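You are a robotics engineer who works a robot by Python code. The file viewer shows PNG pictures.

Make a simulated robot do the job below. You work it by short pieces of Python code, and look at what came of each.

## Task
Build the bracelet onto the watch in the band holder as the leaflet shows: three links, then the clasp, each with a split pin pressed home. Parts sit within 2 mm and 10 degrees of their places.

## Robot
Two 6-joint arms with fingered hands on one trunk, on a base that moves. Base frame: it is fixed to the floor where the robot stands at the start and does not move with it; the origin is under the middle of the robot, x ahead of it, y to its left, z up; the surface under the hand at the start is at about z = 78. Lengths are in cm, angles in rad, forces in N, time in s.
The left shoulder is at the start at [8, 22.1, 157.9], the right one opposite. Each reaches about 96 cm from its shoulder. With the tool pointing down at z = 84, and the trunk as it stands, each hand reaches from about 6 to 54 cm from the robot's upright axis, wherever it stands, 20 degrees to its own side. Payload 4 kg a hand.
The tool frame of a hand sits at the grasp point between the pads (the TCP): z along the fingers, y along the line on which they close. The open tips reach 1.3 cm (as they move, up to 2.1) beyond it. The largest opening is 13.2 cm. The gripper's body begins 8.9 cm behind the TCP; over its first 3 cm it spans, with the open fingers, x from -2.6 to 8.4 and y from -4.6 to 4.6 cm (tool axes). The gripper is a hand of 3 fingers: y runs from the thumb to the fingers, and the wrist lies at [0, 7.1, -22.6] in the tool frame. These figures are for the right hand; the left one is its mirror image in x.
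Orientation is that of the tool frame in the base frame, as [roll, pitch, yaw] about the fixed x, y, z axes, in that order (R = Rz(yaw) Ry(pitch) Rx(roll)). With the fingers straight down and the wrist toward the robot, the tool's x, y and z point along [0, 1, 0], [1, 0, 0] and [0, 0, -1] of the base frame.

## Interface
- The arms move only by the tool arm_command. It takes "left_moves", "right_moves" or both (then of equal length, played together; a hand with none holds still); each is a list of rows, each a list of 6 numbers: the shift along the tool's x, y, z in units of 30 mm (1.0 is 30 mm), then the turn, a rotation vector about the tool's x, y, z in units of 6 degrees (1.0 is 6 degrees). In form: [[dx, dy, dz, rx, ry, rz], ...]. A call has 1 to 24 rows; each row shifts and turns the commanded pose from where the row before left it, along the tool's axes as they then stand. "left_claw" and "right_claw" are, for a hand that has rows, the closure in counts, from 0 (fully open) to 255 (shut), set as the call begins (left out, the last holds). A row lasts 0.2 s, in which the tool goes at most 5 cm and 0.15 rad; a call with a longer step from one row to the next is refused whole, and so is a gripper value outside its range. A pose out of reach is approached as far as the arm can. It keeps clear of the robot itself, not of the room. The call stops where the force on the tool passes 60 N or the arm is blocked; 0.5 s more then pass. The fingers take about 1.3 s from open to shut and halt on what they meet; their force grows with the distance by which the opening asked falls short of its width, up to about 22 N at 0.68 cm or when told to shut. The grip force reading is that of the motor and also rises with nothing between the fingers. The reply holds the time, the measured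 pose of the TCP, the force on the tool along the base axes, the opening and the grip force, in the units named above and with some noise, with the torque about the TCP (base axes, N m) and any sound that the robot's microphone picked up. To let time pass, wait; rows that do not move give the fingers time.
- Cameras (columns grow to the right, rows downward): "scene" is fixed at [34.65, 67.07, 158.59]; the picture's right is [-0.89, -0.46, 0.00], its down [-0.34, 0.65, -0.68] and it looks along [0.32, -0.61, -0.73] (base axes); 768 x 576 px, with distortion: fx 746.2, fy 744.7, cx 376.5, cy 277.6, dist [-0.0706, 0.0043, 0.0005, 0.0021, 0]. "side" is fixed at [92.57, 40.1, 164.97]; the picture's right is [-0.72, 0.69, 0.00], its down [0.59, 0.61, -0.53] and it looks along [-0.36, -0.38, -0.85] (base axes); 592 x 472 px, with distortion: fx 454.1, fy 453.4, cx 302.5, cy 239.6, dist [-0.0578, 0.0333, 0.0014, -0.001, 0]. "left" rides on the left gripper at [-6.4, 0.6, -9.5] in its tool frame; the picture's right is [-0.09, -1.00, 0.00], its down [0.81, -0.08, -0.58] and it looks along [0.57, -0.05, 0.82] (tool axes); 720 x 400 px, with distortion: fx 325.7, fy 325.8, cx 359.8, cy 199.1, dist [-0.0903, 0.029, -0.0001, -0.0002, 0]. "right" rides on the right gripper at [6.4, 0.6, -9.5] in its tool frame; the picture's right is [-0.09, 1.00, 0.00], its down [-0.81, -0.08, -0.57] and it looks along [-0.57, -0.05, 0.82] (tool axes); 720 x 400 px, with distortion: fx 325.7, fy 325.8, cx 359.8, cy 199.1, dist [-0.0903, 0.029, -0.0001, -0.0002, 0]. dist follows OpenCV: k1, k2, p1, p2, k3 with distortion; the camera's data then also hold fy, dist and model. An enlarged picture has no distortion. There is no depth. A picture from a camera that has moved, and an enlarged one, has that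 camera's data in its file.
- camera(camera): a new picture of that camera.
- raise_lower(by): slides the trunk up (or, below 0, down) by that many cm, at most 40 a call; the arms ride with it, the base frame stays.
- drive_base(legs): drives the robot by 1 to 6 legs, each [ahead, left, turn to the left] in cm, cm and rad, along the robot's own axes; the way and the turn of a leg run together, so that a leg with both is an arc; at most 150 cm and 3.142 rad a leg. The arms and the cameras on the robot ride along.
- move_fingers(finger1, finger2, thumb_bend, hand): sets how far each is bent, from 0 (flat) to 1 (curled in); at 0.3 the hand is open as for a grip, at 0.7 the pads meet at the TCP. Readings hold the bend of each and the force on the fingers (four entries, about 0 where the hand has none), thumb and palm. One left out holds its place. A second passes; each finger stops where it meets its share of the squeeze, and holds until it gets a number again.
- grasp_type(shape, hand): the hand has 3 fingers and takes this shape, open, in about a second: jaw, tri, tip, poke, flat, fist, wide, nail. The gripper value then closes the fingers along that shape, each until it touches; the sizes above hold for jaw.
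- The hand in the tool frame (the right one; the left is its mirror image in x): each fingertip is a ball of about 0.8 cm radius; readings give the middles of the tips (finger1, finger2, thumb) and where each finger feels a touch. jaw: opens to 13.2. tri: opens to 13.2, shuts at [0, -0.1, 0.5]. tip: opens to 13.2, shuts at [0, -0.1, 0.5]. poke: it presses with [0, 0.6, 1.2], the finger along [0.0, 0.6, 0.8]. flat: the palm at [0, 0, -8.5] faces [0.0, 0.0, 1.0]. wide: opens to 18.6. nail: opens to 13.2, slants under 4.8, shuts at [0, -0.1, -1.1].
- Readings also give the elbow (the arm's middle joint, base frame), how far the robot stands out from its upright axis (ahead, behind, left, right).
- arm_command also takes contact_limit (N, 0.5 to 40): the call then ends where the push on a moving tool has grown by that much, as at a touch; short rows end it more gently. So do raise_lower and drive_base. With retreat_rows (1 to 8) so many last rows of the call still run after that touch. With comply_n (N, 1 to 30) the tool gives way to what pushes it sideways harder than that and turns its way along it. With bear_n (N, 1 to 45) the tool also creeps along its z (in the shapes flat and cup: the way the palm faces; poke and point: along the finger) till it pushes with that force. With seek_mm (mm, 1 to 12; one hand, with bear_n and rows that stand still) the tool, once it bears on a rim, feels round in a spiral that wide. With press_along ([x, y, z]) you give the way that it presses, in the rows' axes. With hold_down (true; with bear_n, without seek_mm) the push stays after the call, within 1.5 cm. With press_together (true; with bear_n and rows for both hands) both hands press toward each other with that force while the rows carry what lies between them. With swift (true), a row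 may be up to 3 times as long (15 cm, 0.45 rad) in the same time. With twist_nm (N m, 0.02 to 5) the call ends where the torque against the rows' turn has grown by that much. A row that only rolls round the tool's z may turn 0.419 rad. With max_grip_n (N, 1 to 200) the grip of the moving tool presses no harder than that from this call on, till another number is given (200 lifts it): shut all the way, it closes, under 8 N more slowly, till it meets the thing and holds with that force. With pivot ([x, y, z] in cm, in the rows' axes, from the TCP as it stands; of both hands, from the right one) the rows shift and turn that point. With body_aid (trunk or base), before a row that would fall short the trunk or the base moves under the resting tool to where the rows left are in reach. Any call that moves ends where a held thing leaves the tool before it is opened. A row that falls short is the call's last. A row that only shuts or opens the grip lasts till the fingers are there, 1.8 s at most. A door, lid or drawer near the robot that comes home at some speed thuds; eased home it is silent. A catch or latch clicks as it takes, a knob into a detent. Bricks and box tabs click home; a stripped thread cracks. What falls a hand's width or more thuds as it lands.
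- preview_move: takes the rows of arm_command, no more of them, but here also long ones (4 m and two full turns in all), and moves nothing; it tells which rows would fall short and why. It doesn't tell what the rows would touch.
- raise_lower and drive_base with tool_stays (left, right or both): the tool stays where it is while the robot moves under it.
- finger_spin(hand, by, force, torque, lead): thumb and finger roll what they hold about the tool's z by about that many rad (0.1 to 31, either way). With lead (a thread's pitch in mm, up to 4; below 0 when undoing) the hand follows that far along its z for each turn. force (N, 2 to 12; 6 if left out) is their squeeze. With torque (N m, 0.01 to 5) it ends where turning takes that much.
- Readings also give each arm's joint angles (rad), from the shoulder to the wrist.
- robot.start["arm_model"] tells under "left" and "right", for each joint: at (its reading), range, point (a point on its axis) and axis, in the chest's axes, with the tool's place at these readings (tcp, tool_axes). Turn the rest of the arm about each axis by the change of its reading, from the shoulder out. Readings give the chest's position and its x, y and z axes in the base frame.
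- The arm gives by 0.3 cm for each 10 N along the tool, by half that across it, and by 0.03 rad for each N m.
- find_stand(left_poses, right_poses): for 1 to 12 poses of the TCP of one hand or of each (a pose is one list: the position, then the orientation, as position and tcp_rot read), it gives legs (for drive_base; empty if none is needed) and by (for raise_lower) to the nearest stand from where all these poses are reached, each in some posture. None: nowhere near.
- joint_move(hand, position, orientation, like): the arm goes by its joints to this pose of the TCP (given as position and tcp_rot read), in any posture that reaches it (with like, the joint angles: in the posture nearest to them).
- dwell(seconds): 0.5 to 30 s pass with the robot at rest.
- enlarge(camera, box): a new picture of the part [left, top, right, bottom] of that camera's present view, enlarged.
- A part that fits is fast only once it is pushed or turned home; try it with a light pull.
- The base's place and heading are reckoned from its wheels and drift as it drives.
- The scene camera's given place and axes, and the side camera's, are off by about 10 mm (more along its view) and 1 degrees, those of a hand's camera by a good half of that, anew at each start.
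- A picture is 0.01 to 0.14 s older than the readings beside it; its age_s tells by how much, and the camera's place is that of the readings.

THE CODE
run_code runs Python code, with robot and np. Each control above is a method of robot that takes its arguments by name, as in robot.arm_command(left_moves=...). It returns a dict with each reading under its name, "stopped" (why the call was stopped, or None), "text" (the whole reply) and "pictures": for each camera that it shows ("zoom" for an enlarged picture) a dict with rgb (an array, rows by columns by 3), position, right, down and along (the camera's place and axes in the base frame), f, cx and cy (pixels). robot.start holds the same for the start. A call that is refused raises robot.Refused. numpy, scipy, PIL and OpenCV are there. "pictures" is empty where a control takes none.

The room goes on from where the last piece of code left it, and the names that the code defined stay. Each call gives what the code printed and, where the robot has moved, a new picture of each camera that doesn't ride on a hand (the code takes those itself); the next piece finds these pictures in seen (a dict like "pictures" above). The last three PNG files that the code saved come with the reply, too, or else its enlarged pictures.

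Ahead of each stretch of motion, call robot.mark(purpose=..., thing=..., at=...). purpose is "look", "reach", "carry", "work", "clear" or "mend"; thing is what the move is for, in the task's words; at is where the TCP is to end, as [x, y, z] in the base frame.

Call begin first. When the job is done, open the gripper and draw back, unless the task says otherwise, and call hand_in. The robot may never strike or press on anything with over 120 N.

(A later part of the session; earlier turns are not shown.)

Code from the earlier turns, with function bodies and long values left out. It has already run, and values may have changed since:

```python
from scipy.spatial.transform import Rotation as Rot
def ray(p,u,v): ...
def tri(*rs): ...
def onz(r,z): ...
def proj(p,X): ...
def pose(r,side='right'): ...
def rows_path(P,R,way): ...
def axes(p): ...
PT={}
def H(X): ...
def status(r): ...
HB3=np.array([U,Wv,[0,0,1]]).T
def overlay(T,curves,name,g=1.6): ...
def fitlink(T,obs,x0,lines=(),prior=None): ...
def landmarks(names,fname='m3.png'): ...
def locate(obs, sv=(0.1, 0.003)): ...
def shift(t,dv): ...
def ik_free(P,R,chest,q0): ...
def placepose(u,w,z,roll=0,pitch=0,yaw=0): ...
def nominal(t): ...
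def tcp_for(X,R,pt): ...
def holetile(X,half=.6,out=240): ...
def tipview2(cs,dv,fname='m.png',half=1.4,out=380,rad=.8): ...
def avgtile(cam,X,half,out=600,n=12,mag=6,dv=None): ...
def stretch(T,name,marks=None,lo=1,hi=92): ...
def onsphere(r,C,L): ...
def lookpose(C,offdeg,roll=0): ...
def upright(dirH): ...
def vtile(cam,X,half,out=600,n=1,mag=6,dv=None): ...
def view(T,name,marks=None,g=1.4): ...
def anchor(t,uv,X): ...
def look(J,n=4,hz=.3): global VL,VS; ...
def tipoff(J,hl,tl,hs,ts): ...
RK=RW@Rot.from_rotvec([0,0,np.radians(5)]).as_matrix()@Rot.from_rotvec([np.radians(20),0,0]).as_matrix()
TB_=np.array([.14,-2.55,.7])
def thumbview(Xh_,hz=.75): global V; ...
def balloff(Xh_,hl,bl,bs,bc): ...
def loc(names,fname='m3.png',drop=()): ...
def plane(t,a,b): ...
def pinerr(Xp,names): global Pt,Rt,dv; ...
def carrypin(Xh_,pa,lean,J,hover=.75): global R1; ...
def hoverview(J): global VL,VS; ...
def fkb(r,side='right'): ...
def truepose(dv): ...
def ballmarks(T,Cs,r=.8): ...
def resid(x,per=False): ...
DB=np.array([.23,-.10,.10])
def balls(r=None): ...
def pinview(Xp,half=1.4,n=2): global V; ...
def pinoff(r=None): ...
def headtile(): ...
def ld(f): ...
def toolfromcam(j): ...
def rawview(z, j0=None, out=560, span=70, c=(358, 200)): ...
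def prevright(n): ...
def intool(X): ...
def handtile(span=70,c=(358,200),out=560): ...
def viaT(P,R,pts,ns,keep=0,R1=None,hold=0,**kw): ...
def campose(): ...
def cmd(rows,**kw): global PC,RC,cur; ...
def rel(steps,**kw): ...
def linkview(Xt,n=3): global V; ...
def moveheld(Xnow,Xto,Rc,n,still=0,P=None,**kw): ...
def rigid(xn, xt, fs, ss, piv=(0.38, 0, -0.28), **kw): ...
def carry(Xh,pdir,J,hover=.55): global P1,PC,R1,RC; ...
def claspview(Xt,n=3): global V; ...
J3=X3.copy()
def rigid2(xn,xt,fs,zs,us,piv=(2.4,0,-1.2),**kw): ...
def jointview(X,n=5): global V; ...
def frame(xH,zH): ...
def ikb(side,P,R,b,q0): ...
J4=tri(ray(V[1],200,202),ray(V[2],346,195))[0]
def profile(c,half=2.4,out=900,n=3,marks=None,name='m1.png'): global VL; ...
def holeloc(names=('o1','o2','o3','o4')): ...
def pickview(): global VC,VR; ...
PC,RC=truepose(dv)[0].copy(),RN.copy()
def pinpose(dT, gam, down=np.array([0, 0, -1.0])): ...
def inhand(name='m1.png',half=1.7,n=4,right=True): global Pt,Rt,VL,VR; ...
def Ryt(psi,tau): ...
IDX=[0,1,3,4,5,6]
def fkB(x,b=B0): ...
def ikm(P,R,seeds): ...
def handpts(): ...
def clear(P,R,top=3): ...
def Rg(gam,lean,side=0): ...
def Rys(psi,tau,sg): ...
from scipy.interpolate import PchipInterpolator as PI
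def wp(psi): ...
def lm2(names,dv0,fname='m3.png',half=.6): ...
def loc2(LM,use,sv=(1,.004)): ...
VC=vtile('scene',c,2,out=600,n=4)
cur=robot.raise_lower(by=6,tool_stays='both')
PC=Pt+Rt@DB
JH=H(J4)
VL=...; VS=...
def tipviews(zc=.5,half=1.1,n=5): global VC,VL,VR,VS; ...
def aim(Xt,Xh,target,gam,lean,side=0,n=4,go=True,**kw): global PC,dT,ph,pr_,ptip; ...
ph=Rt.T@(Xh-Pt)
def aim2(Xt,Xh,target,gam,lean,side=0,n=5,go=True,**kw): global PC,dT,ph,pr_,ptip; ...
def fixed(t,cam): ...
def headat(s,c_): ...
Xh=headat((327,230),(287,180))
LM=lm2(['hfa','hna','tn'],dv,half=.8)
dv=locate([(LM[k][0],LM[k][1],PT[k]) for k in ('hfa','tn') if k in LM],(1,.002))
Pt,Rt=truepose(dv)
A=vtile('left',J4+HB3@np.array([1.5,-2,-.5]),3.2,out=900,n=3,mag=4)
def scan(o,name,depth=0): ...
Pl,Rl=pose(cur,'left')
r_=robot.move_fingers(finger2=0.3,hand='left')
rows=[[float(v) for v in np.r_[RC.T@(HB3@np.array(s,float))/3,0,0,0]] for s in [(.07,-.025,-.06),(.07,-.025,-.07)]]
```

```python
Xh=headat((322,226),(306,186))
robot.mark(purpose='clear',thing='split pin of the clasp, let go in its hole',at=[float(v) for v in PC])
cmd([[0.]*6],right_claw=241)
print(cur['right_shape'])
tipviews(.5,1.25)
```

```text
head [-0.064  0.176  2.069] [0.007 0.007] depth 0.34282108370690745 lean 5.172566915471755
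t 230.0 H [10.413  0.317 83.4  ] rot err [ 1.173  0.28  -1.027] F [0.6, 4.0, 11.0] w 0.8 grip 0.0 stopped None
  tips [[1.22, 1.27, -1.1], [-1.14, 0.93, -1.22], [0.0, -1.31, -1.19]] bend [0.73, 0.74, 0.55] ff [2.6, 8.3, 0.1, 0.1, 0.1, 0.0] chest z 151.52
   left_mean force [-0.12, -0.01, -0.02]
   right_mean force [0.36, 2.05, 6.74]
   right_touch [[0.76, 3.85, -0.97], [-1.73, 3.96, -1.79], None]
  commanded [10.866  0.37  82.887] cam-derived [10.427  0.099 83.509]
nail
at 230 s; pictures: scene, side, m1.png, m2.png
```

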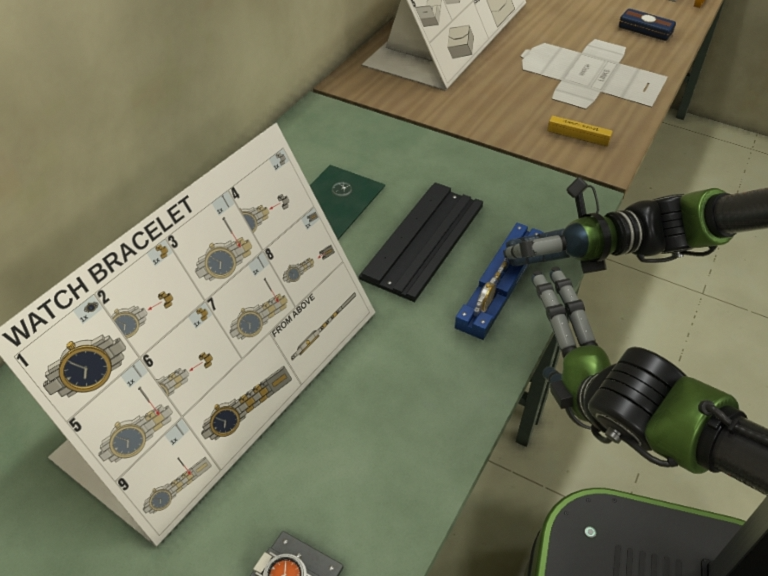

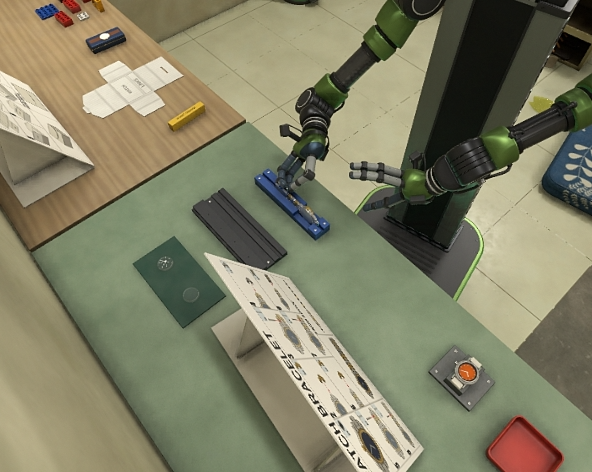

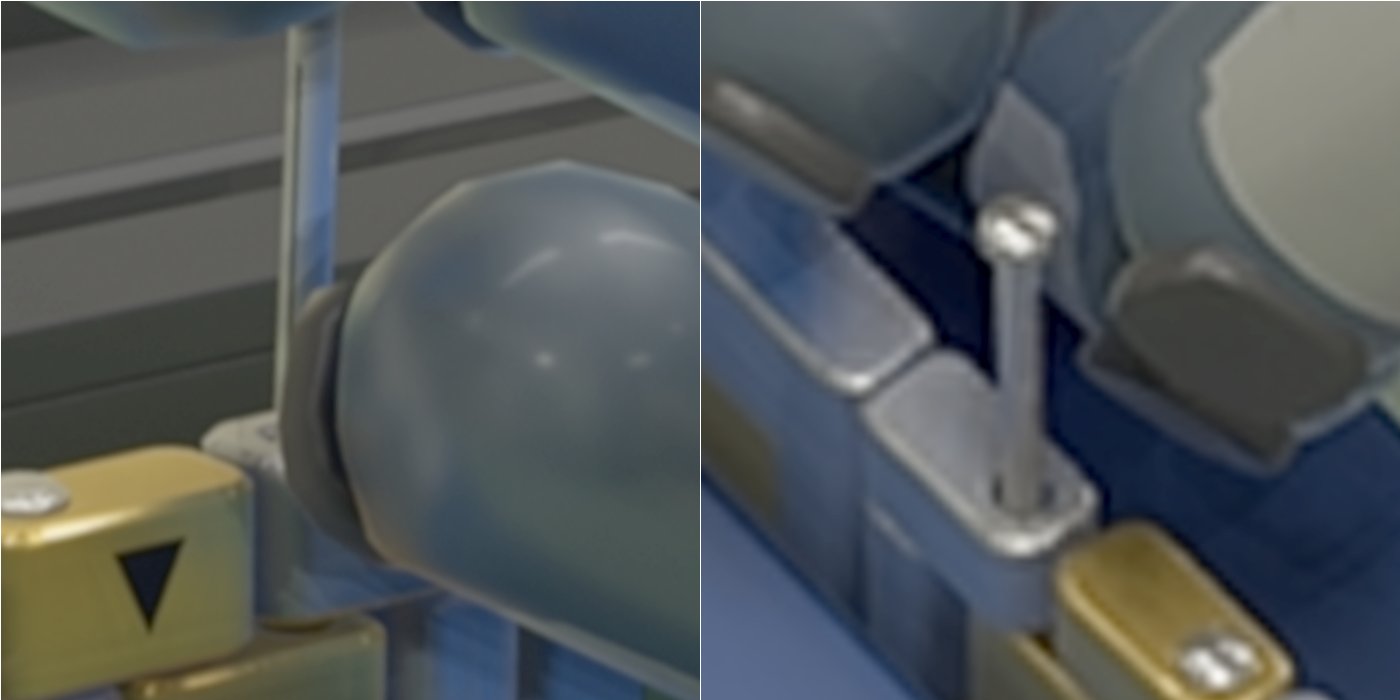

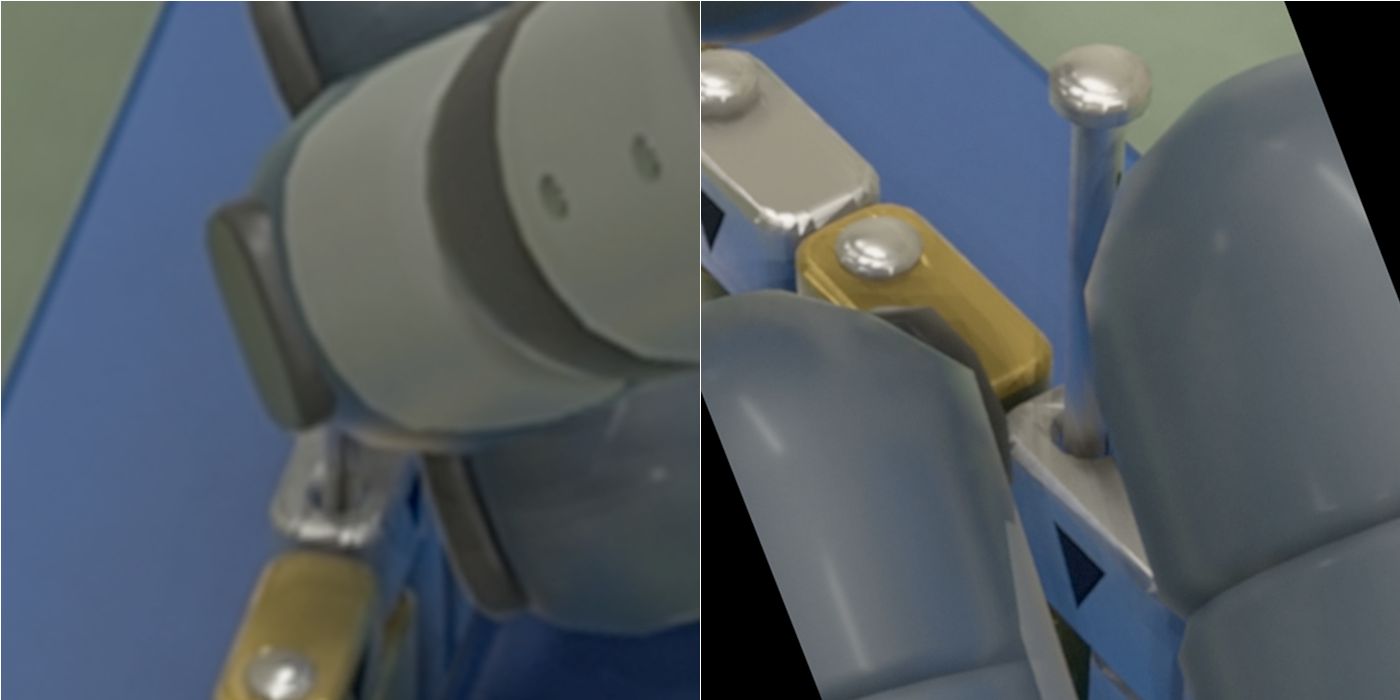

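```python
robot.mark(purpose='clear',thing='split pin and clasp',at=[float(v) for v in PC+HB3@np.array([.8,-2.2,2.2])])
rel([(0,-.1,.45),(.15,-.4,.55),(.3,-.8,.6),(.25,-.6,.4),(.1,-.3,.2)])
LM=lm2(['hfa','hfb','hna','hnb','tn'],dv,half=.8)
tipviews(.5,1.6)
```

```text
t 231.5 H [11.269 -1.868 85.07 ] rot err [ 1.177  0.275 -1.025] F [-0.8, -0.4, -0.3] w 0.78 grip 0.0 stopped None
  tips [[1.22, 1.27, -1.1], [-1.18, 1.2, -1.09], [0.0, -1.31, -1.19]] bend [0.73, 0.73, 0.55] ff [0.0, 0.0, 0.0, 0.1, 0.0, 0.1] chest z 151.57
  commanded [11.666 -1.83  85.087] cam-derived [11.224 -1.909 85.013]
at 232 s; pictures: scene, side, m3.png, m1.png, m2.png
```

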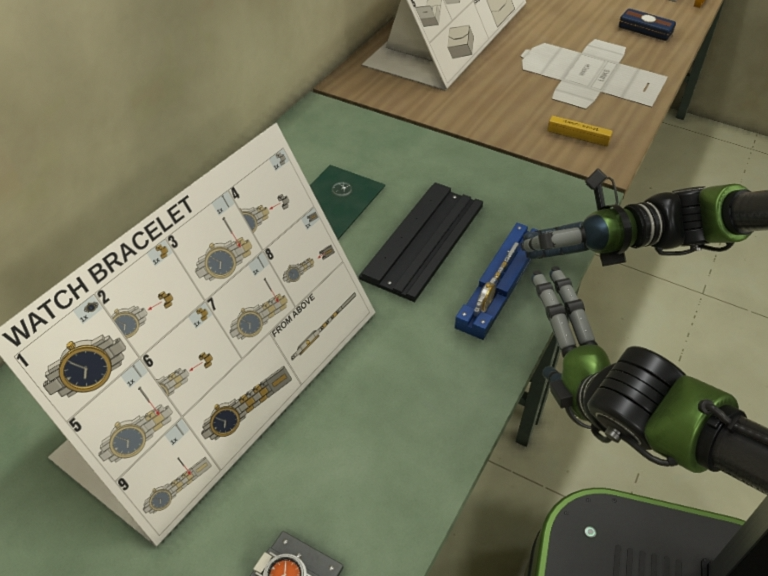

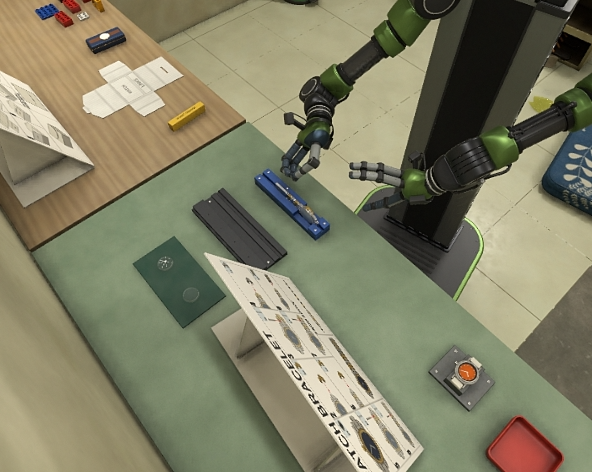

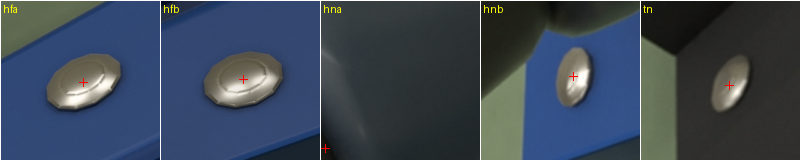

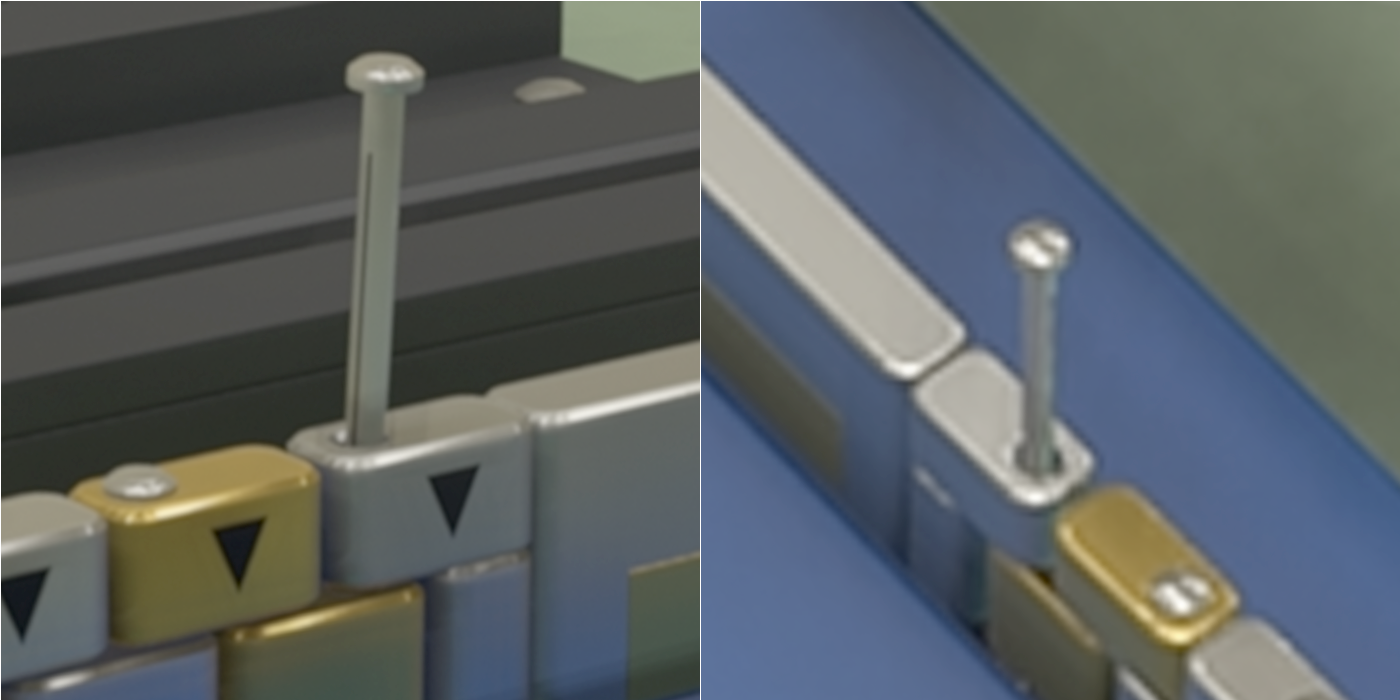

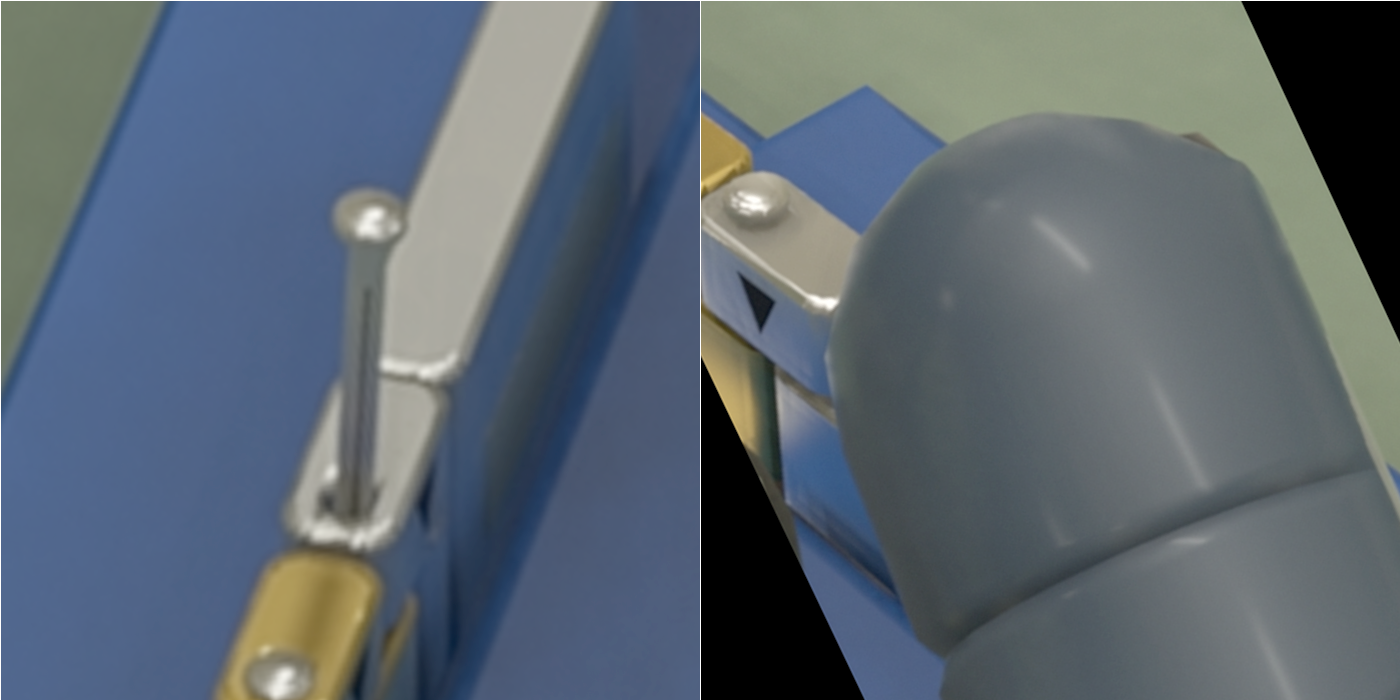

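```python
Sa=fixed(VS,'side');Ca=fixed(VC,'scene')
Xo,e=tri(ray(Sa,338,459),ray(Ca,350,500));print('hole',H(Xo)-JH,e)
print('hole on z',H(onz(ray(Sa,338,459),J4[2]))-JH,H(onz(ray(Ca,350,500),J4[2]))-JH)
Xh=headat((339,246),(369,216))
X3,e=tri(ray(Sa,478,593),ray(Ca,279,673));print('pin3 head',H(X3),e,H(J3))
La=anchor(VL,(140,482),X3)
print('left: hole',proj(La,Xo),'J4',proj(La,J4),'head',proj(La,Xh))
print(RK.round(3),'H axes',(HB3.T@RK).round(2),TB_)
dv=loc2(LM,['hfa','hfb','hnb','tn']);Pt,Rt=truepose(dv);print(H(Pt+Rt@DB),H(PC))
c=J4+[0,0,-.3];A=vtile('left',c,1.5,out=700,n=5);B=vtile('side',c,1.5,out=700,n=8);view([A,B],'m1.png',None,1.4)
```

```text
hole [ 0.063  0.012 -0.018] [np.float64(0.006005336527462511), np.float64(0.006005336527462944)]
hole on z [0.046 0.024 0.   ] [0.053 0.005 0.   ]
head [ 0.143 -0.06   1.746] [0.002 0.002] depth 0.6676121967435684 lean 5.070577757649051
pin3 head [ 9.821 -0.024 81.986] [np.float64(0.009832401570489473), np.float64(0.009832401570493646)] [ 9.907 -0.016 81.958]
left: hole [358.439 441.141] J4 [348.992 440.601] head [382.267  70.754]
[[-0.131 -0.932  0.339]
 [-0.991  0.123 -0.045]
 [ 0.    -0.342 -0.94 ]] H axes [[ 1.   -0.08  0.03]
 [-0.09 -0.94  0.34]
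 [ 0.   -0.34 -0.94]] [ 0.14 -2.55  0.7 ]
dv (u,w,z) [ 0.194 -0.068 -0.118] rot [ 0.001 -0.002 -0.005] res [-0.1  0.4 -0.3 -0.5 -0.1  0.9  0.5 -0.8]
[11.479 -1.726 85.057] [11.666 -1.83  85.087]
at 232 s; pictures: m1.png
```

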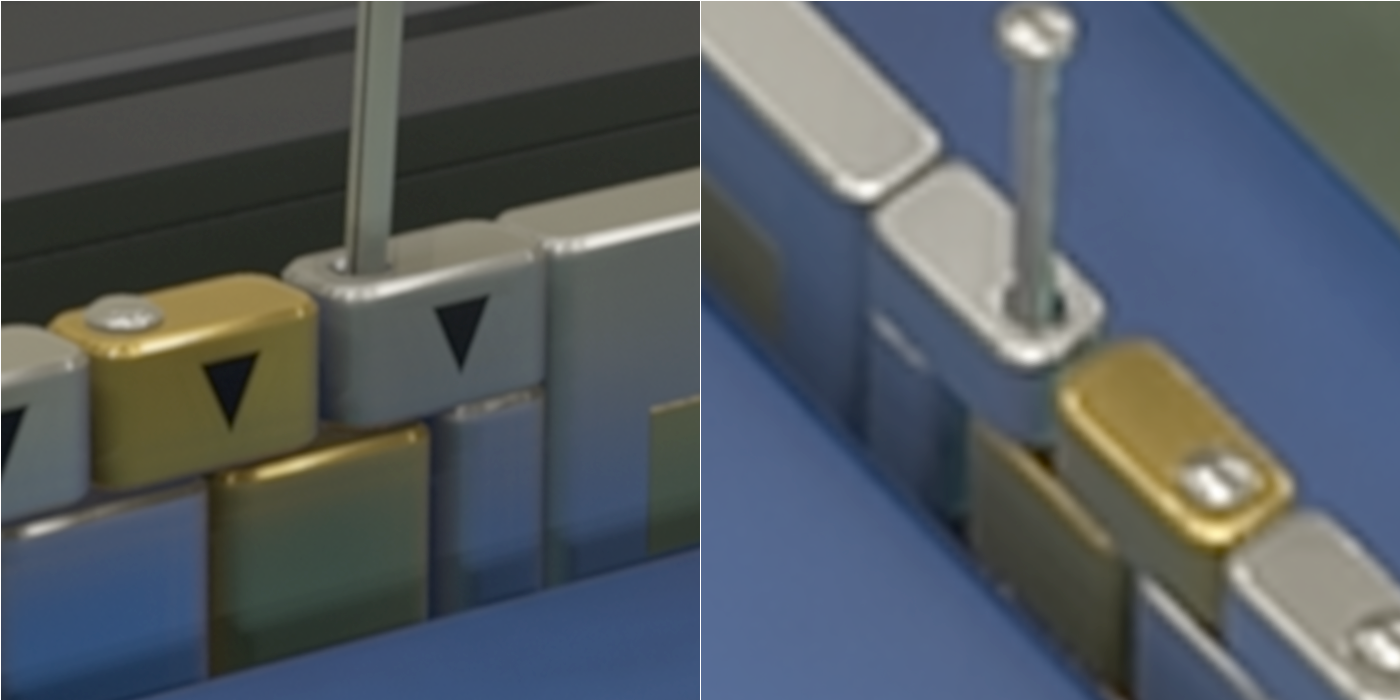

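```python
PC=Pt+Rt@DB
TBn=np.array([0,-3.3,.45])
Pk=tcp_for(Xh+[0,0,1.55],RK,TBn);print(H(Pk))
n=12;st=np.sin(np.pi*(np.arange(n)+.5)/n)**.6;ss=np.cumsum(st)/st.sum()
w_=Rot.from_matrix(RK@RC.T).as_rotvec();print(np.degrees(np.linalg.norm(w_)))
pp=PI([0,.45,.8,1],np.array([PC,(PC+Pk)/2+[0,0,1.2]+HB3@[0,-.5,0],Pk+[0,0,.6],Pk]))
way=[(pp(s_),Rot.from_rotvec(w_*s_).as_matrix()@RC) for s_ in ss]
q=np.array(cur['right_joint angles'])[IDX]
for P,R in way:
    qq,e,el=ikm(P,R,[q]);q=np.array(qq)
    dmin=min(np.linalg.norm(P+R@np.array(p)-Xh) for p in ([0,-3.3,.45],[0,-2.3,0],[1.2,3.2,.5],[1.2,1.3,-1.1]))
    print(H(P).round(1),qq,e,'thumb',H(P+R@TBn).round(1),'f2',H(P+R@[-1.2,3.2,.5]).round(1),'f1',H(P+R@[1.2,3.2,.5]).round(1),round(dmin,2))
r3=rows_path(PC,RC,way);print([round(float(np.linalg.norm(r[3:])*np.radians(6)),3) for r in r3])
print(robot.preview_move(right_moves=r3+rows_path(*way[-1],[(Pk-[0,0,2.8],RK)]))['text'])
```

```text
[10.849 -3.329 84.54 ]
80.33161550239465
[11.5 -1.9 85.2] [0.74, -0.43, 1.26, 1.82, -1.42, 0.12] 0.0 thumb [ 8.8 -1.3 87.1] f2 [13.1 -2.2 82.2] f1 [14.5 -1.  83.7] 3.44
[11.4 -2.1 85.4] [0.67, -0.47, 1.33, 1.9, -1.3, 0.16] 0.0 thumb [ 8.9 -1.2 87.4] f2 [12.9 -2.7 82.4] f1 [14.4 -1.5 83.8] 3.58
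[11.4 -2.4 85.7] [0.54, -0.52, 1.4, 2.04, -1.12, 0.2] 0.0 thumb [ 9.  -1.2 87.7] f2 [12.7 -3.4 82.6] f1 [14.3 -2.2 83.9] 3.83
[11.3 -2.7 85.9] [0.33, -0.57, 1.48, 2.27, -0.87, 0.18] 0.0 thumb [ 9.1 -1.1 87.9] f2 [12.3 -4.  82.9] f1 [14.2 -2.9 84. ] 4.17
[11.2 -2.9 86. ] [0.09, -0.6, 1.56, 2.65, -0.6, 0.01] 0.0 thumb [ 9.4 -0.9 87.9] f2 [11.9 -4.6 83.1] f1 [13.9 -3.7 84. ] 4.35
[11.1 -3.1 86. ] [0.01, -0.62, 1.63, 2.86, -0.44, -0.05] 0.7 thumb [ 9.6 -0.7 87.8] f2 [11.5 -5.1 83.2] f1 [13.6 -4.3 83.9] 4.2
[11.  -3.2 85.7] [0.02, -0.62, 1.69, 2.86, -0.29, 0.07] 1.9 thumb [ 9.9 -0.5 87.4] f2 [10.9 -5.5 83.2] f1 [13.2 -4.9 83.7] 3.82
[10.9 -3.3 85.4] [0.03, -0.61, 1.74, 2.86, -0.13, 0.18] 2.7 thumb [10.1 -0.4 86.8] f2 [10.4 -5.8 83.1] f1 [12.8 -5.4 83.4] 3.27
[10.8 -3.3 85.1] [-0.35, -0.57, 1.74, 1.63, 0.5, 1.63] 0.0 thumb [10.5 -0.2 86.3] f2 [10.1 -6.  83. ] f1 [12.4 -5.8 83.2] 2.67
[10.8 -3.3 84.8] [-0.34, -0.55, 1.77, 1.84, 0.56, 1.49] 0.0 thumb [10.8 -0.1 85.8] f2 [ 9.8 -6.  83. ] f1 [12.1 -6.  83.1] 2.15
[10.8 -3.3 84.6] [-0.33, -0.53, 1.78, 1.98, 0.61, 1.41] 0.0 thumb [11.  -0.1 85.4] f2 [ 9.5 -6.1 83. ] f1 [11.9 -6.2 83. ] 1.76
[10.8 -3.3 84.5] [-0.32, -0.52, 1.78, 2.05, 0.64, 1.37] 0.0 thumb [11.1 -0.1 85.2] f2 [ 9.4 -6.  83. ] f1 [11.8 -6.3 83. ] 1.55
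[0.047, 0.089, 0.118, 0.138, 0.151, 0.158, 0.158, 0.151, 0.138, 0.118, 0.089, 0.047]
right hand would fall short: row 2, 3, 4, 5, 6, 7, 8, 9, 10, 11, 12, 13 (row 2: the arm would meet the robot's body; short by 0.5 cm and 0.14 rad; another posture of the arm reaches the last pose; with body_aid the robot looks for a place from which the rows are in reach)
right fingertips at the last pose, as now bent (base frame): [[46.5, -8.9, 82.4], [46.8, -6.5, 82.4], [49.0, -8.0, 83.4]]
at 232 s; pictures: scene, side
```

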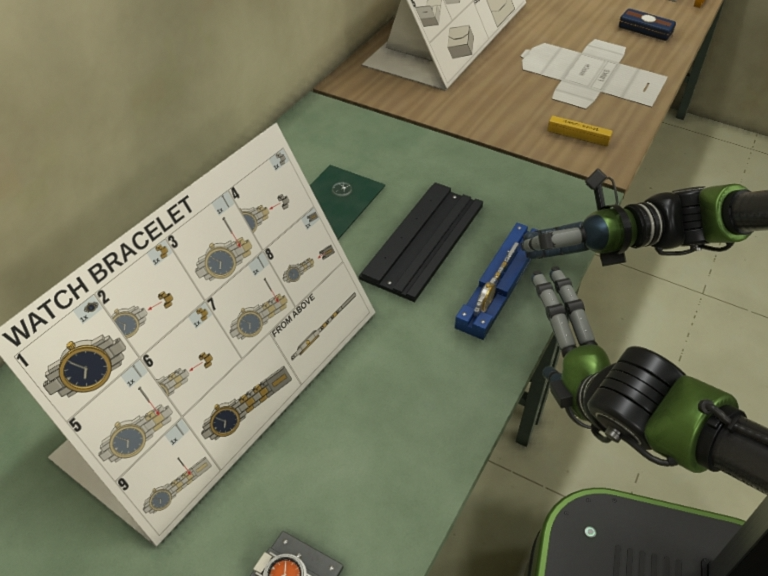

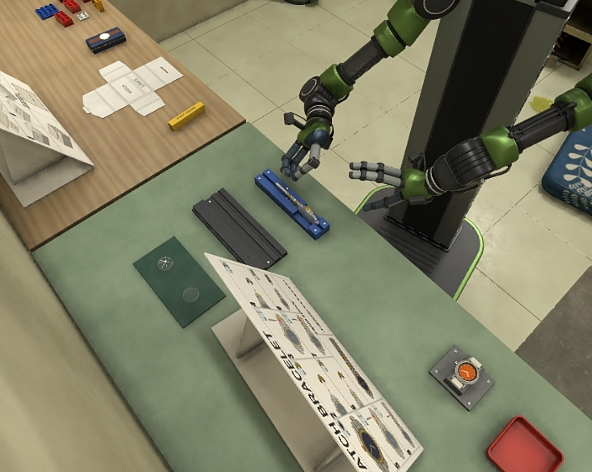

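```python
def RKh(th,tilt=20):
    c_,s_=np.cos(np.radians(th)),np.sin(np.radians(th));t=np.radians(tilt)
    y=HB3@np.array([c_*np.cos(t),s_*np.cos(t),-np.sin(t)]);z=HB3@np.array([-c_*np.sin(t),-s_*np.sin(t),-np.cos(t)])
    return np.array([np.cross(y,z),y,z]).T
def presspath(R1,n=12,up=1.2):
    Pk=tcp_for(Xh+[0,0,1.55],R1,TBn)
    st=np.sin(np.pi*(np.arange(n)+.5)/n)**.6;ss=np.cumsum(st)/st.sum();w_=Rot.from_matrix(R1@RC.T).as_rotvec()
    T0=PC+RC@TBn;T1=Pk+R1@TBn
    pp=PI([0,.5,.85,1],np.array([T0,(T0+T1)/2+[0,0,up],T1+[0,0,.7],T1]))
    way=[]
    for s_ in ss:
        R=Rot.from_rotvec(w_*s_).as_matrix()@RC;way.append((pp(s_)-R@TBn,R))
    return way,np.degrees(np.linalg.norm(w_))
for th,tilt in ((-45,15),(-35,15),(-25,10),(0,5),(30,12),(45,15)):
    way,ang=presspath(RKh(th,tilt));q=np.array(cur['right_joint angles'])[IDX];Q=[];E=[]
    Pk,R1=way[-1]
    for P,R in way+[(Pk-[0,0,2.6],R1)]:
        qq,e,el=ikm(P,R,[q]);q=np.array(qq);Q.append(qq);E.append(e)
    Q=np.array(Q);Pe=Pk-[0,0,2.6]
    print(th,tilt,'ang',round(ang),'min q2',Q[:,1].min(),'err',max(E),Q[-1],'f2',H(Pe+R1@[-1.2,3.2,.5]).round(1),'f1',H(Pe+R1@[1.2,3.2,.5]).round(1),robot.preview_move(right_moves=rows_path(PC,RC,way+[(Pe,R1)]))['text'][:60])
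```

```text
-45 15 ang 58 min q2 -0.53 err 0.0 [ 0.45 -0.41  1.68  1.02 -0.93  1.65] f2 [14.7 -5.4 80.9] f1 [16.4 -3.7 80.9] right hand would fall short: row 2, 3, 4, 5, 6, 7, 8, 9, 10,
-35 15 ang 56 min q2 -0.5 err 0.0 [ 0.51 -0.35  1.64  1.01 -1.13  1.53] f2 [15.6 -4.7 80.9] f1 [17.  -2.7 80.9] right hand would fall short: row 2, 3, 4, 5, 6, 7, 8, 9, 10,
-25 10 ang 59 min q2 -0.49 err 0.0 [ 0.47 -0.28  1.63  0.9  -1.27  1.54] f2 [16.4 -3.9 81.5] f1 [17.4 -1.7 81.5] right hand would fall short: row 2, 3, 4, 5, 6, 7, 8, 9, 10,
0 5 ang 67 min q2 -0.45 err 0.0 [ 0.41 -0.14  1.54  0.77 -1.57  1.34] f2 [17.6 -1.3 82. ] f1 [17.6  1.1 82. ] right hand would fall short: row 2, 3, 4, 5, 6, 7, 8, 9, 10,
30 12 ang 81 min q2 -0.41 err 0.0 [ 0.4   0.08  1.26  0.71 -1.91  0.94] f2 [17.2  2.  81.2] f1 [16.   4.1 81.2] right hand would fall short: row 2, 3, 4, 5, 6, 7, 8, 9, 10,
45 15 ang 91 min q2 -0.4 err 2.1 [ 0.34  0.19  1.08  0.62 -2.01  0.75] f2 [16.4  3.5 80.9] f1 [14.7  5.2 80.9] right hand would fall short: row 2, 3, 4, 10, 11, 12, 13 (ro
at 232 s; pictures: scene, side
```

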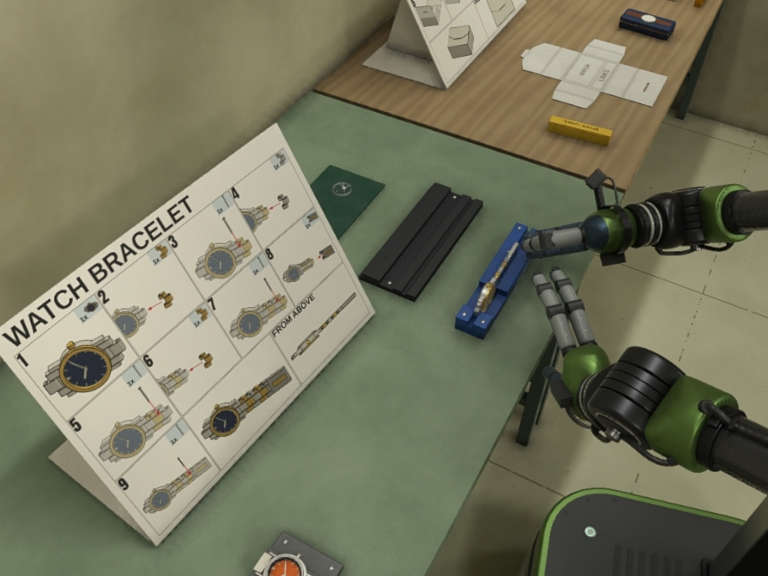

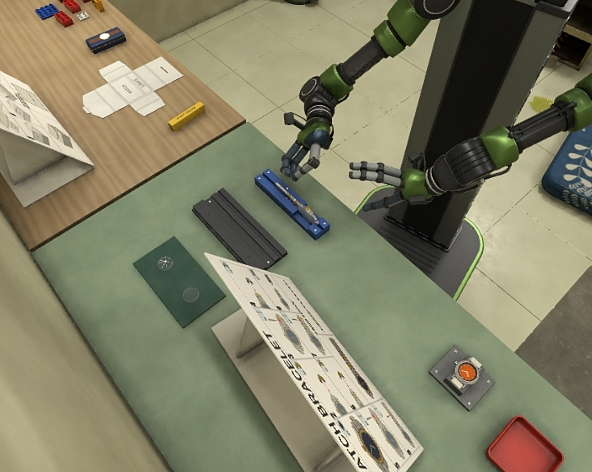

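```python
print(cur['right_joint angles'])
B0=(7.94,5.7,.205,cur['chest position'][2]-145.75)
def presspath2(R1,bump,n=12,up=.6,pw=1.):
    Pk=tcp_for(Xh+[0,0,1.6],R1,TBn)
    st=np.sin(np.pi*(np.arange(n)+.5)/n)**.5;ss=np.cumsum(st)/st.sum();w_=Rot.from_matrix(R1@RC.T).as_rotvec()
    pp=PI([0,.55,1],np.array([PC,PC*.4+Pk*.6+[0,0,up],Pk]))
    way=[]
    for s_ in ss:
        R=Rot.from_rotvec([0,0,np.radians(bump)*np.sin(np.pi*s_**pw)]).as_matrix()@Rot.from_rotvec(w_*s_).as_matrix()@RC;way.append((pp(s_),R))
    return way
R1=RKh(-30,7)
for bump,pw in ((10,.8),(16,.8),(20,.8),(24,.85)):
    way=presspath2(R1,bump,pw=pw);q=np.array(cur['right_joint angles'])[IDX];Q=[]
    for P,R in way:
        qq,e,el=ikm(P,R,[q]);q=np.array(qq);Q.append(qq)
    r3=rows_path(PC,RC,way);Pe=way[-1][0]-[0,0,3.2]
    print(bump,np.array(Q)[:,1],max(round(float(np.linalg.norm(r[3:])*np.radians(6)),3) for r in r3),robot.preview_move(right_moves=rows_path(PC,RC,way+[(Pe,R1)]))['text'][:70])
for P,R in way:
    dmin=min(np.linalg.norm(P+R@np.array(p)-Xh) for p in ([0,-3.3,.45],[0,-2.3,0],[0,-1.3,-1.2],[1.2,3.2,.5],[1.2,1.3,-1.1]))
    print(H(P).round(1),'thumb',H(P+R@TBn).round(1),'f2',H(P+R@[-1.2,3.2,.5]).round(1),'f1',H(P+R@[1.2,3.2,.5]).round(1),round(dmin,2))
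print('end f1',H(Pe+R1@[1.2,3.2,.5]))
```

```text
[0.791, -0.415, 0.0, 1.253, 1.766, -1.491, 0.098]
10 [-0.4  -0.41 -0.42 -0.42 -0.43 -0.43 -0.42 -0.41 -0.39 -0.37 -0.34 -0.33] 0.118 right hand would fall short: row 2, 3, 4, 5, 6, 7, 8, 9, 10, 11 (row 2
16 [-0.39 -0.39 -0.38 -0.38 -0.38 -0.39 -0.39 -0.39 -0.38 -0.36 -0.34 -0.33] 0.124 every row is in reach
right fingertips at the last pose, as now bent (
20 [-0.38 -0.37 -0.36 -0.35 -0.35 -0.36 -0.37 -0.37 -0.37 -0.35 -0.34 -0.33] 0.13 every row is in reach
right fingertips at the last pose, as now bent (
24 [-0.38 -0.36 -0.34 -0.32 -0.32 -0.32 -0.34 -0.35 -0.35 -0.35 -0.34 -0.33] 0.14 every row is in reach
right fingertips at the last pose, as now bent (
[11.6 -1.7 85.2] thumb [ 8.8 -1.4 87. ] f2 [13.3 -2.  82.2] f1 [14.5 -0.6 83.7] 3.41
[11.8 -1.7 85.3] thumb [ 9.  -1.6 87.1] f2 [13.6 -2.  82.4] f1 [14.6 -0.4 83.9] 3.5
[12.  -1.7 85.5] thumb [ 9.1 -1.7 87.1] f2 [14.  -2.  82.7] f1 [14.8 -0.2 84. ] 3.66
[12.3 -1.7 85.6] thumb [ 9.3 -1.8 87.1] f2 [14.5 -2.1 83. ] f1 [15.  -0.1 84.2] 3.79
[12.6 -1.7 85.8] thumb [ 9.5 -1.8 87.1] f2 [14.9 -2.3 83.3] f1 [15.3 -0.2 84.3] 3.74
[12.9 -1.7 85.8] thumb [ 9.7 -1.7 86.9] f2 [15.4 -2.5 83.5] f1 [15.7 -0.3 84.5] 3.61
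[13.1 -1.7 85.8] thumb [ 9.9 -1.4 86.7] f2 [15.7 -2.8 83.8] f1 [16.1 -0.6 84.5] 3.38
[13.4 -1.7 85.8] thumb [10.2 -1.1 86.4] f2 [16.  -3.2 84. ] f1 [16.5 -0.9 84.6] 3.05
[13.6 -1.7 85.7] thumb [10.5 -0.8 86.1] f2 [16.1 -3.6 84.2] f1 [16.9 -1.4 84.6] 2.57
[13.8 -1.7 85.5] thumb [10.7 -0.5 85.8] f2 [16.2 -4.  84.3] f1 [17.1 -1.8 84.5] 2.13
[13.9 -1.8 85.4] thumb [11.  -0.2 85.5] f2 [16.1 -4.2 84.4] f1 [17.2 -2.1 84.5] 1.79
[14.  -1.8 85.3] thumb [11.1 -0.1 85.3] f2 [16.1 -4.3 84.5] f1 [17.3 -2.3 84.5] 1.6
end f1 [17.315 -2.27  81.254]
at 232 s; pictures: scene, side
```

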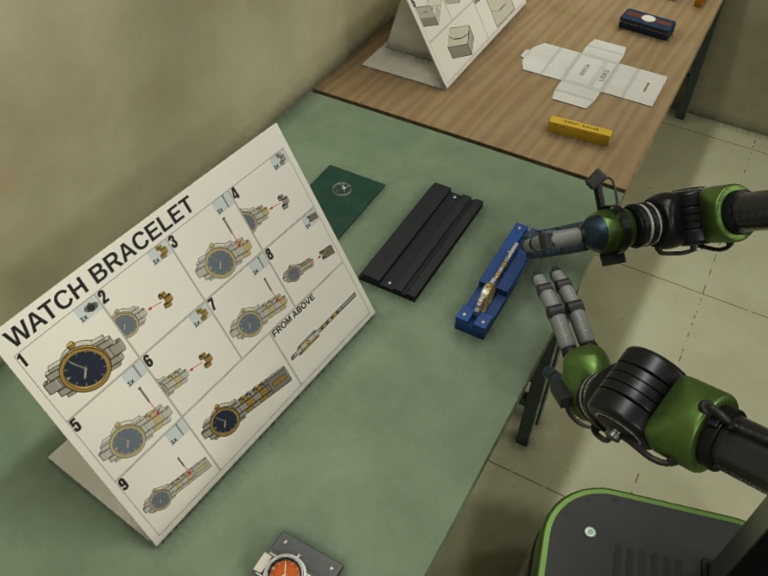

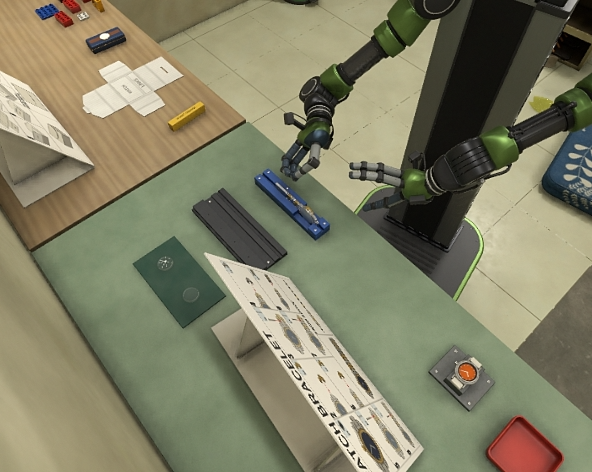

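```python
R1=RKh(-33,6);way=presspath2(R1,21,pw=.85);r3=rows_path(PC,RC,way);Pe=way[-1][0]-[0,0,3.2]
t=robot.preview_move(right_moves=rows_path(PC,RC,way+[(Pe,R1)]))['text'];print(t)
if t.startswith('every'):
    robot.mark(purpose='reach',thing='split pin of the clasp',at=[float(v) for v in way[-1][0]])
    cmd(r3,right_claw=158)
    print(Rot.from_matrix(RC.T@pose(cur)[1]).as_rotvec(),cur['right_joint angles'])
    c=Xh+[0,0,.7]
    VL=vtile('left',c,1.9,out=600,n=3,mag=5);VS=vtile('side',c,1.9,out=600,n=4);VC=vtile('scene',c,1.9,out=600,n=3)
    view([VL,fixed(VS,'side'),fixed(VC,'scene')],'m1.png',[Xh,PC+RC@np.array(cur['right_fingertips'][2])],1.4)
    A=vtile('left',c+[0,0,3],7,out=800,mag=2);view([A],'m2.png',None,1.3)
```

```text
every row is in reach
right fingertips at the last pose, as now bent (base frame): [[49.7, -12.8, 83.2], [47.7, -11.4, 83.2], [50.1, -10.1, 83.6]]
t 234.5 H [13.74 -2.05 85.54] rot err [ 0.1   -0.05  -0.997] F [-0.1, 0.1, -0.2] w 5.03 grip 0.0 stopped None
  tips [[1.14, 3.3, -0.99], [-1.21, 3.34, -0.87], [0.01, -3.39, -0.98]] bend [0.58, 0.58, 0.48] ff [0.0, 0.1, 0.0, 0.0, 0.0, 0.1] chest z 151.57
  commanded [13.925 -1.9   85.398] cam-derived [13.551 -2.137 85.552]
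[ 0.002  0.004 -0.003] [0.394, -0.358, 0.0, 1.808, 0.787, -1.18, 1.785]
at 234 s; pictures: scene, side, m1.png, m2.png
```

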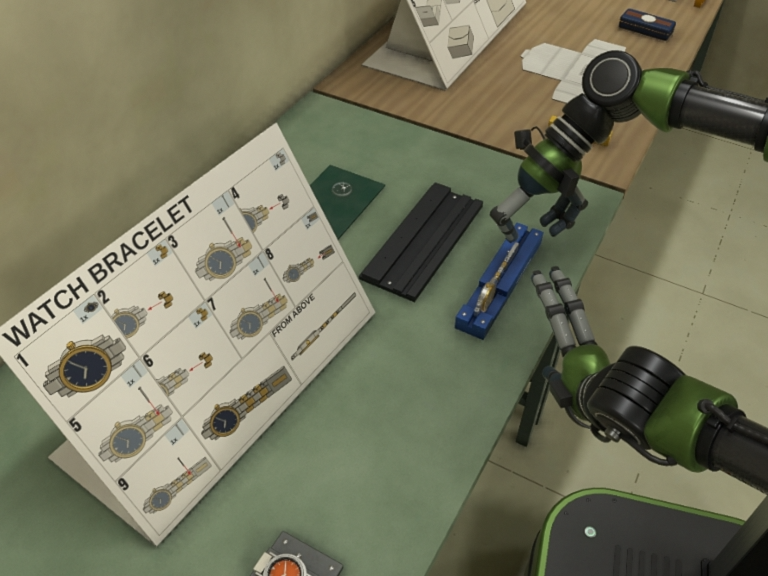

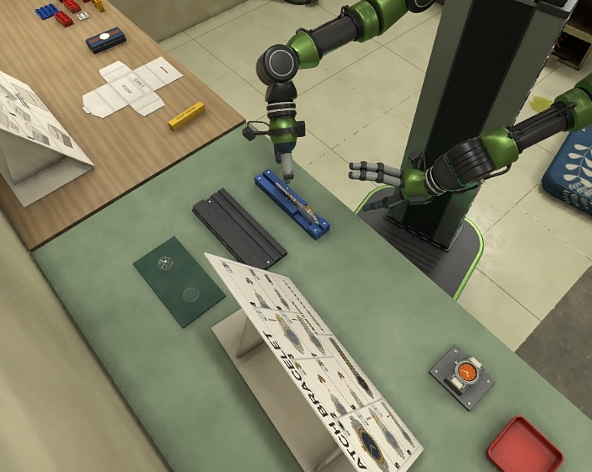

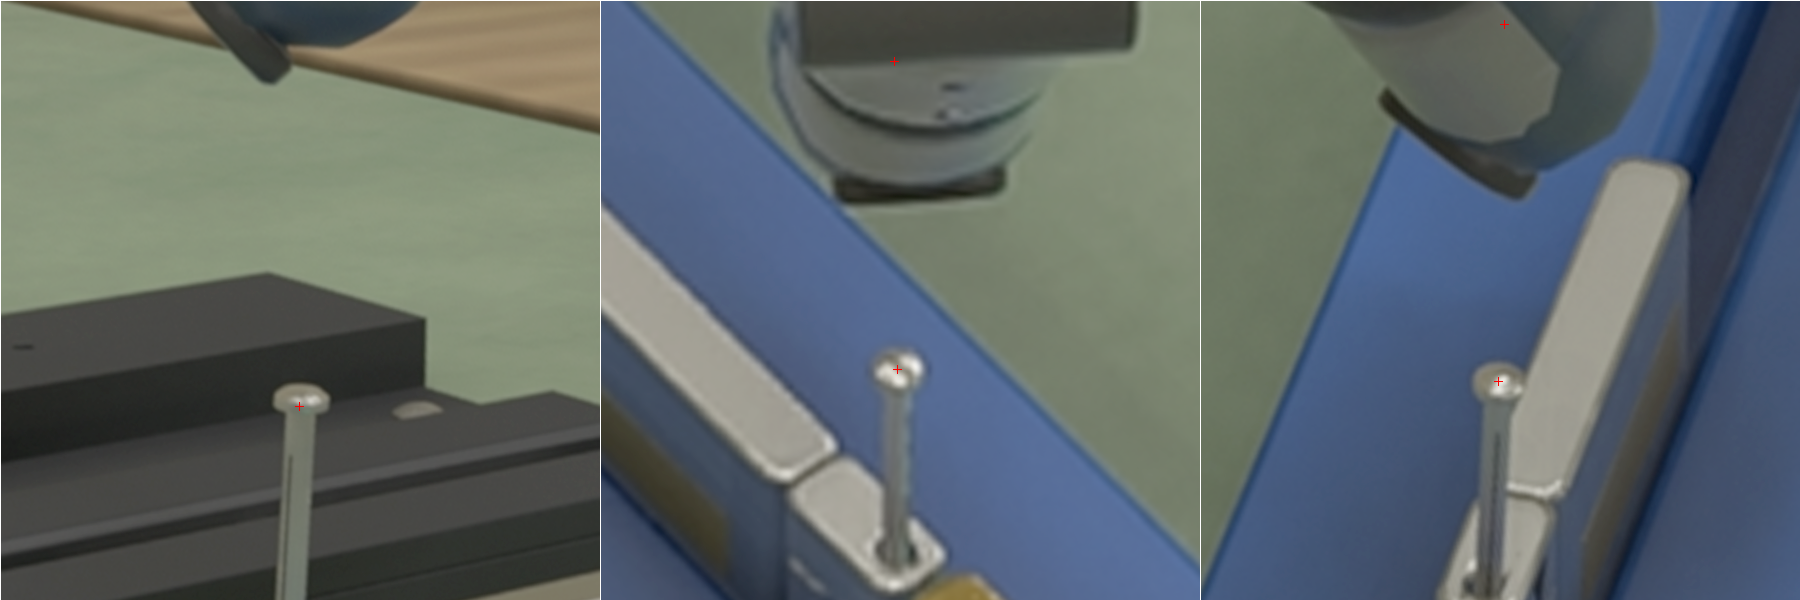

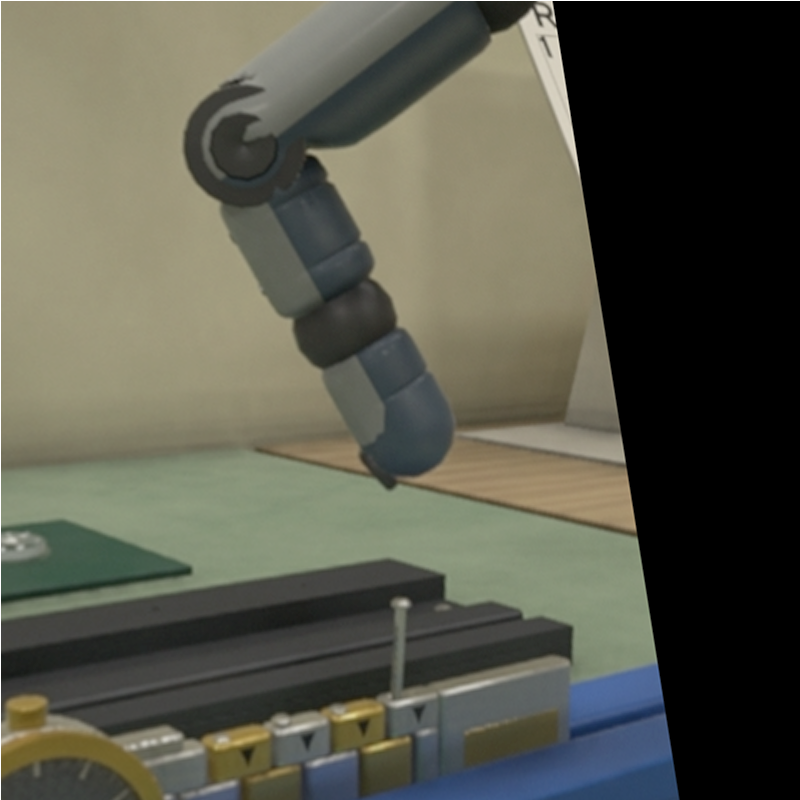

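```python
robot.mark(purpose='reach',thing='split pin of the clasp',at=[float(v) for v in tcp_for(Xh+[0,0,1.5],RKh(-30,6),np.array([0,-5.1,.47]))])
cur=robot.grasp_type(shape='tip',hand='right');status(cur)
TBn=np.array([0,-5.1,.47]);R1=RKh(-30,6)
Pk=tcp_for(Xh+[0,0,1.5]+HB3@np.array([-.05,.1,-.05]),R1,TBn);print(H(Pk))
w_=Rot.from_matrix(R1@RC.T).as_rotvec();ss=[.12,.38,.68,.9,1]
way=[(PC+(Pk-PC)*s_,Rot.from_rotvec(w_*s_).as_matrix()@RC) for s_ in ss];r4=rows_path(PC,RC,way)
t=robot.preview_move(right_moves=rows_path(PC,RC,way+[(Pk-[0,0,3.2],R1)]))['text'];print(t)
def pressview(X,hz=.7):
    global VL,VS,VC
    c=X+[0,0,hz];VL=vtile('left',c,1.9,out=600,n=3,mag=5);VS=vtile('side',c,1.9,out=600,n=4);VC=vtile('scene',c,1.9,out=600,n=3)
    view([VL,fixed(VS,'side'),fixed(VC,'scene')],'m1.png',[X],1.4)
    A=vtile('left',c+[0,0,2.5],6,out=700,mag=2);view([A],'m2.png',None,1.3)
if t.startswith('every'):
    cmd(r4,right_claw=92);print(cur['right_joint angles']);pressview(Xh)
```

```text
t 235.4 H [13.791 -2.078 85.49 ] rot err [ 0.1   -0.05  -0.997] F [1.5, 0.3, 0.0] w 12.91 grip 0.1 stopped None
  tips [[1.19, 6.9, 0.56], [-1.11, 7.03, 0.61], [0.02, -7.23, 0.45]] bend [0.33, 0.32, 0.31] ff [0.0, 0.0, 0.0, 0.0, 0.0, 0.1] chest z 151.57
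[15.518 -2.547 85.08 ]
every row is in reach
right fingertips at the last pose, as now bent (base frame): [[46.1, -19.0, 80.6], [44.0, -17.8, 80.6], [52.6, -6.5, 82.2]]
t 236.8 H [15.348 -2.65  85.14 ] rot err [ 0.102 -0.057 -1.046] F [0.0, 0.1, -0.4] w 8.44 grip 0.1 stopped None
  tips [[1.15, 4.97, 0.62], [-1.13, 5.05, 0.61], [-0.08, -4.97, 0.39]] bend [0.44, 0.44, 0.45] ff [0.0, 0.1, 0.0, 0.0, 0.0, 0.0] chest z 151.57
  commanded [15.518 -2.547 85.08 ] cam-derived [15.146 -2.666 85.27 ]
[0.478, -0.351, 0.0, 1.792, 0.81, -1.269, 1.679]
at 237 s; pictures: scene, side, m1.png, m2.png
```

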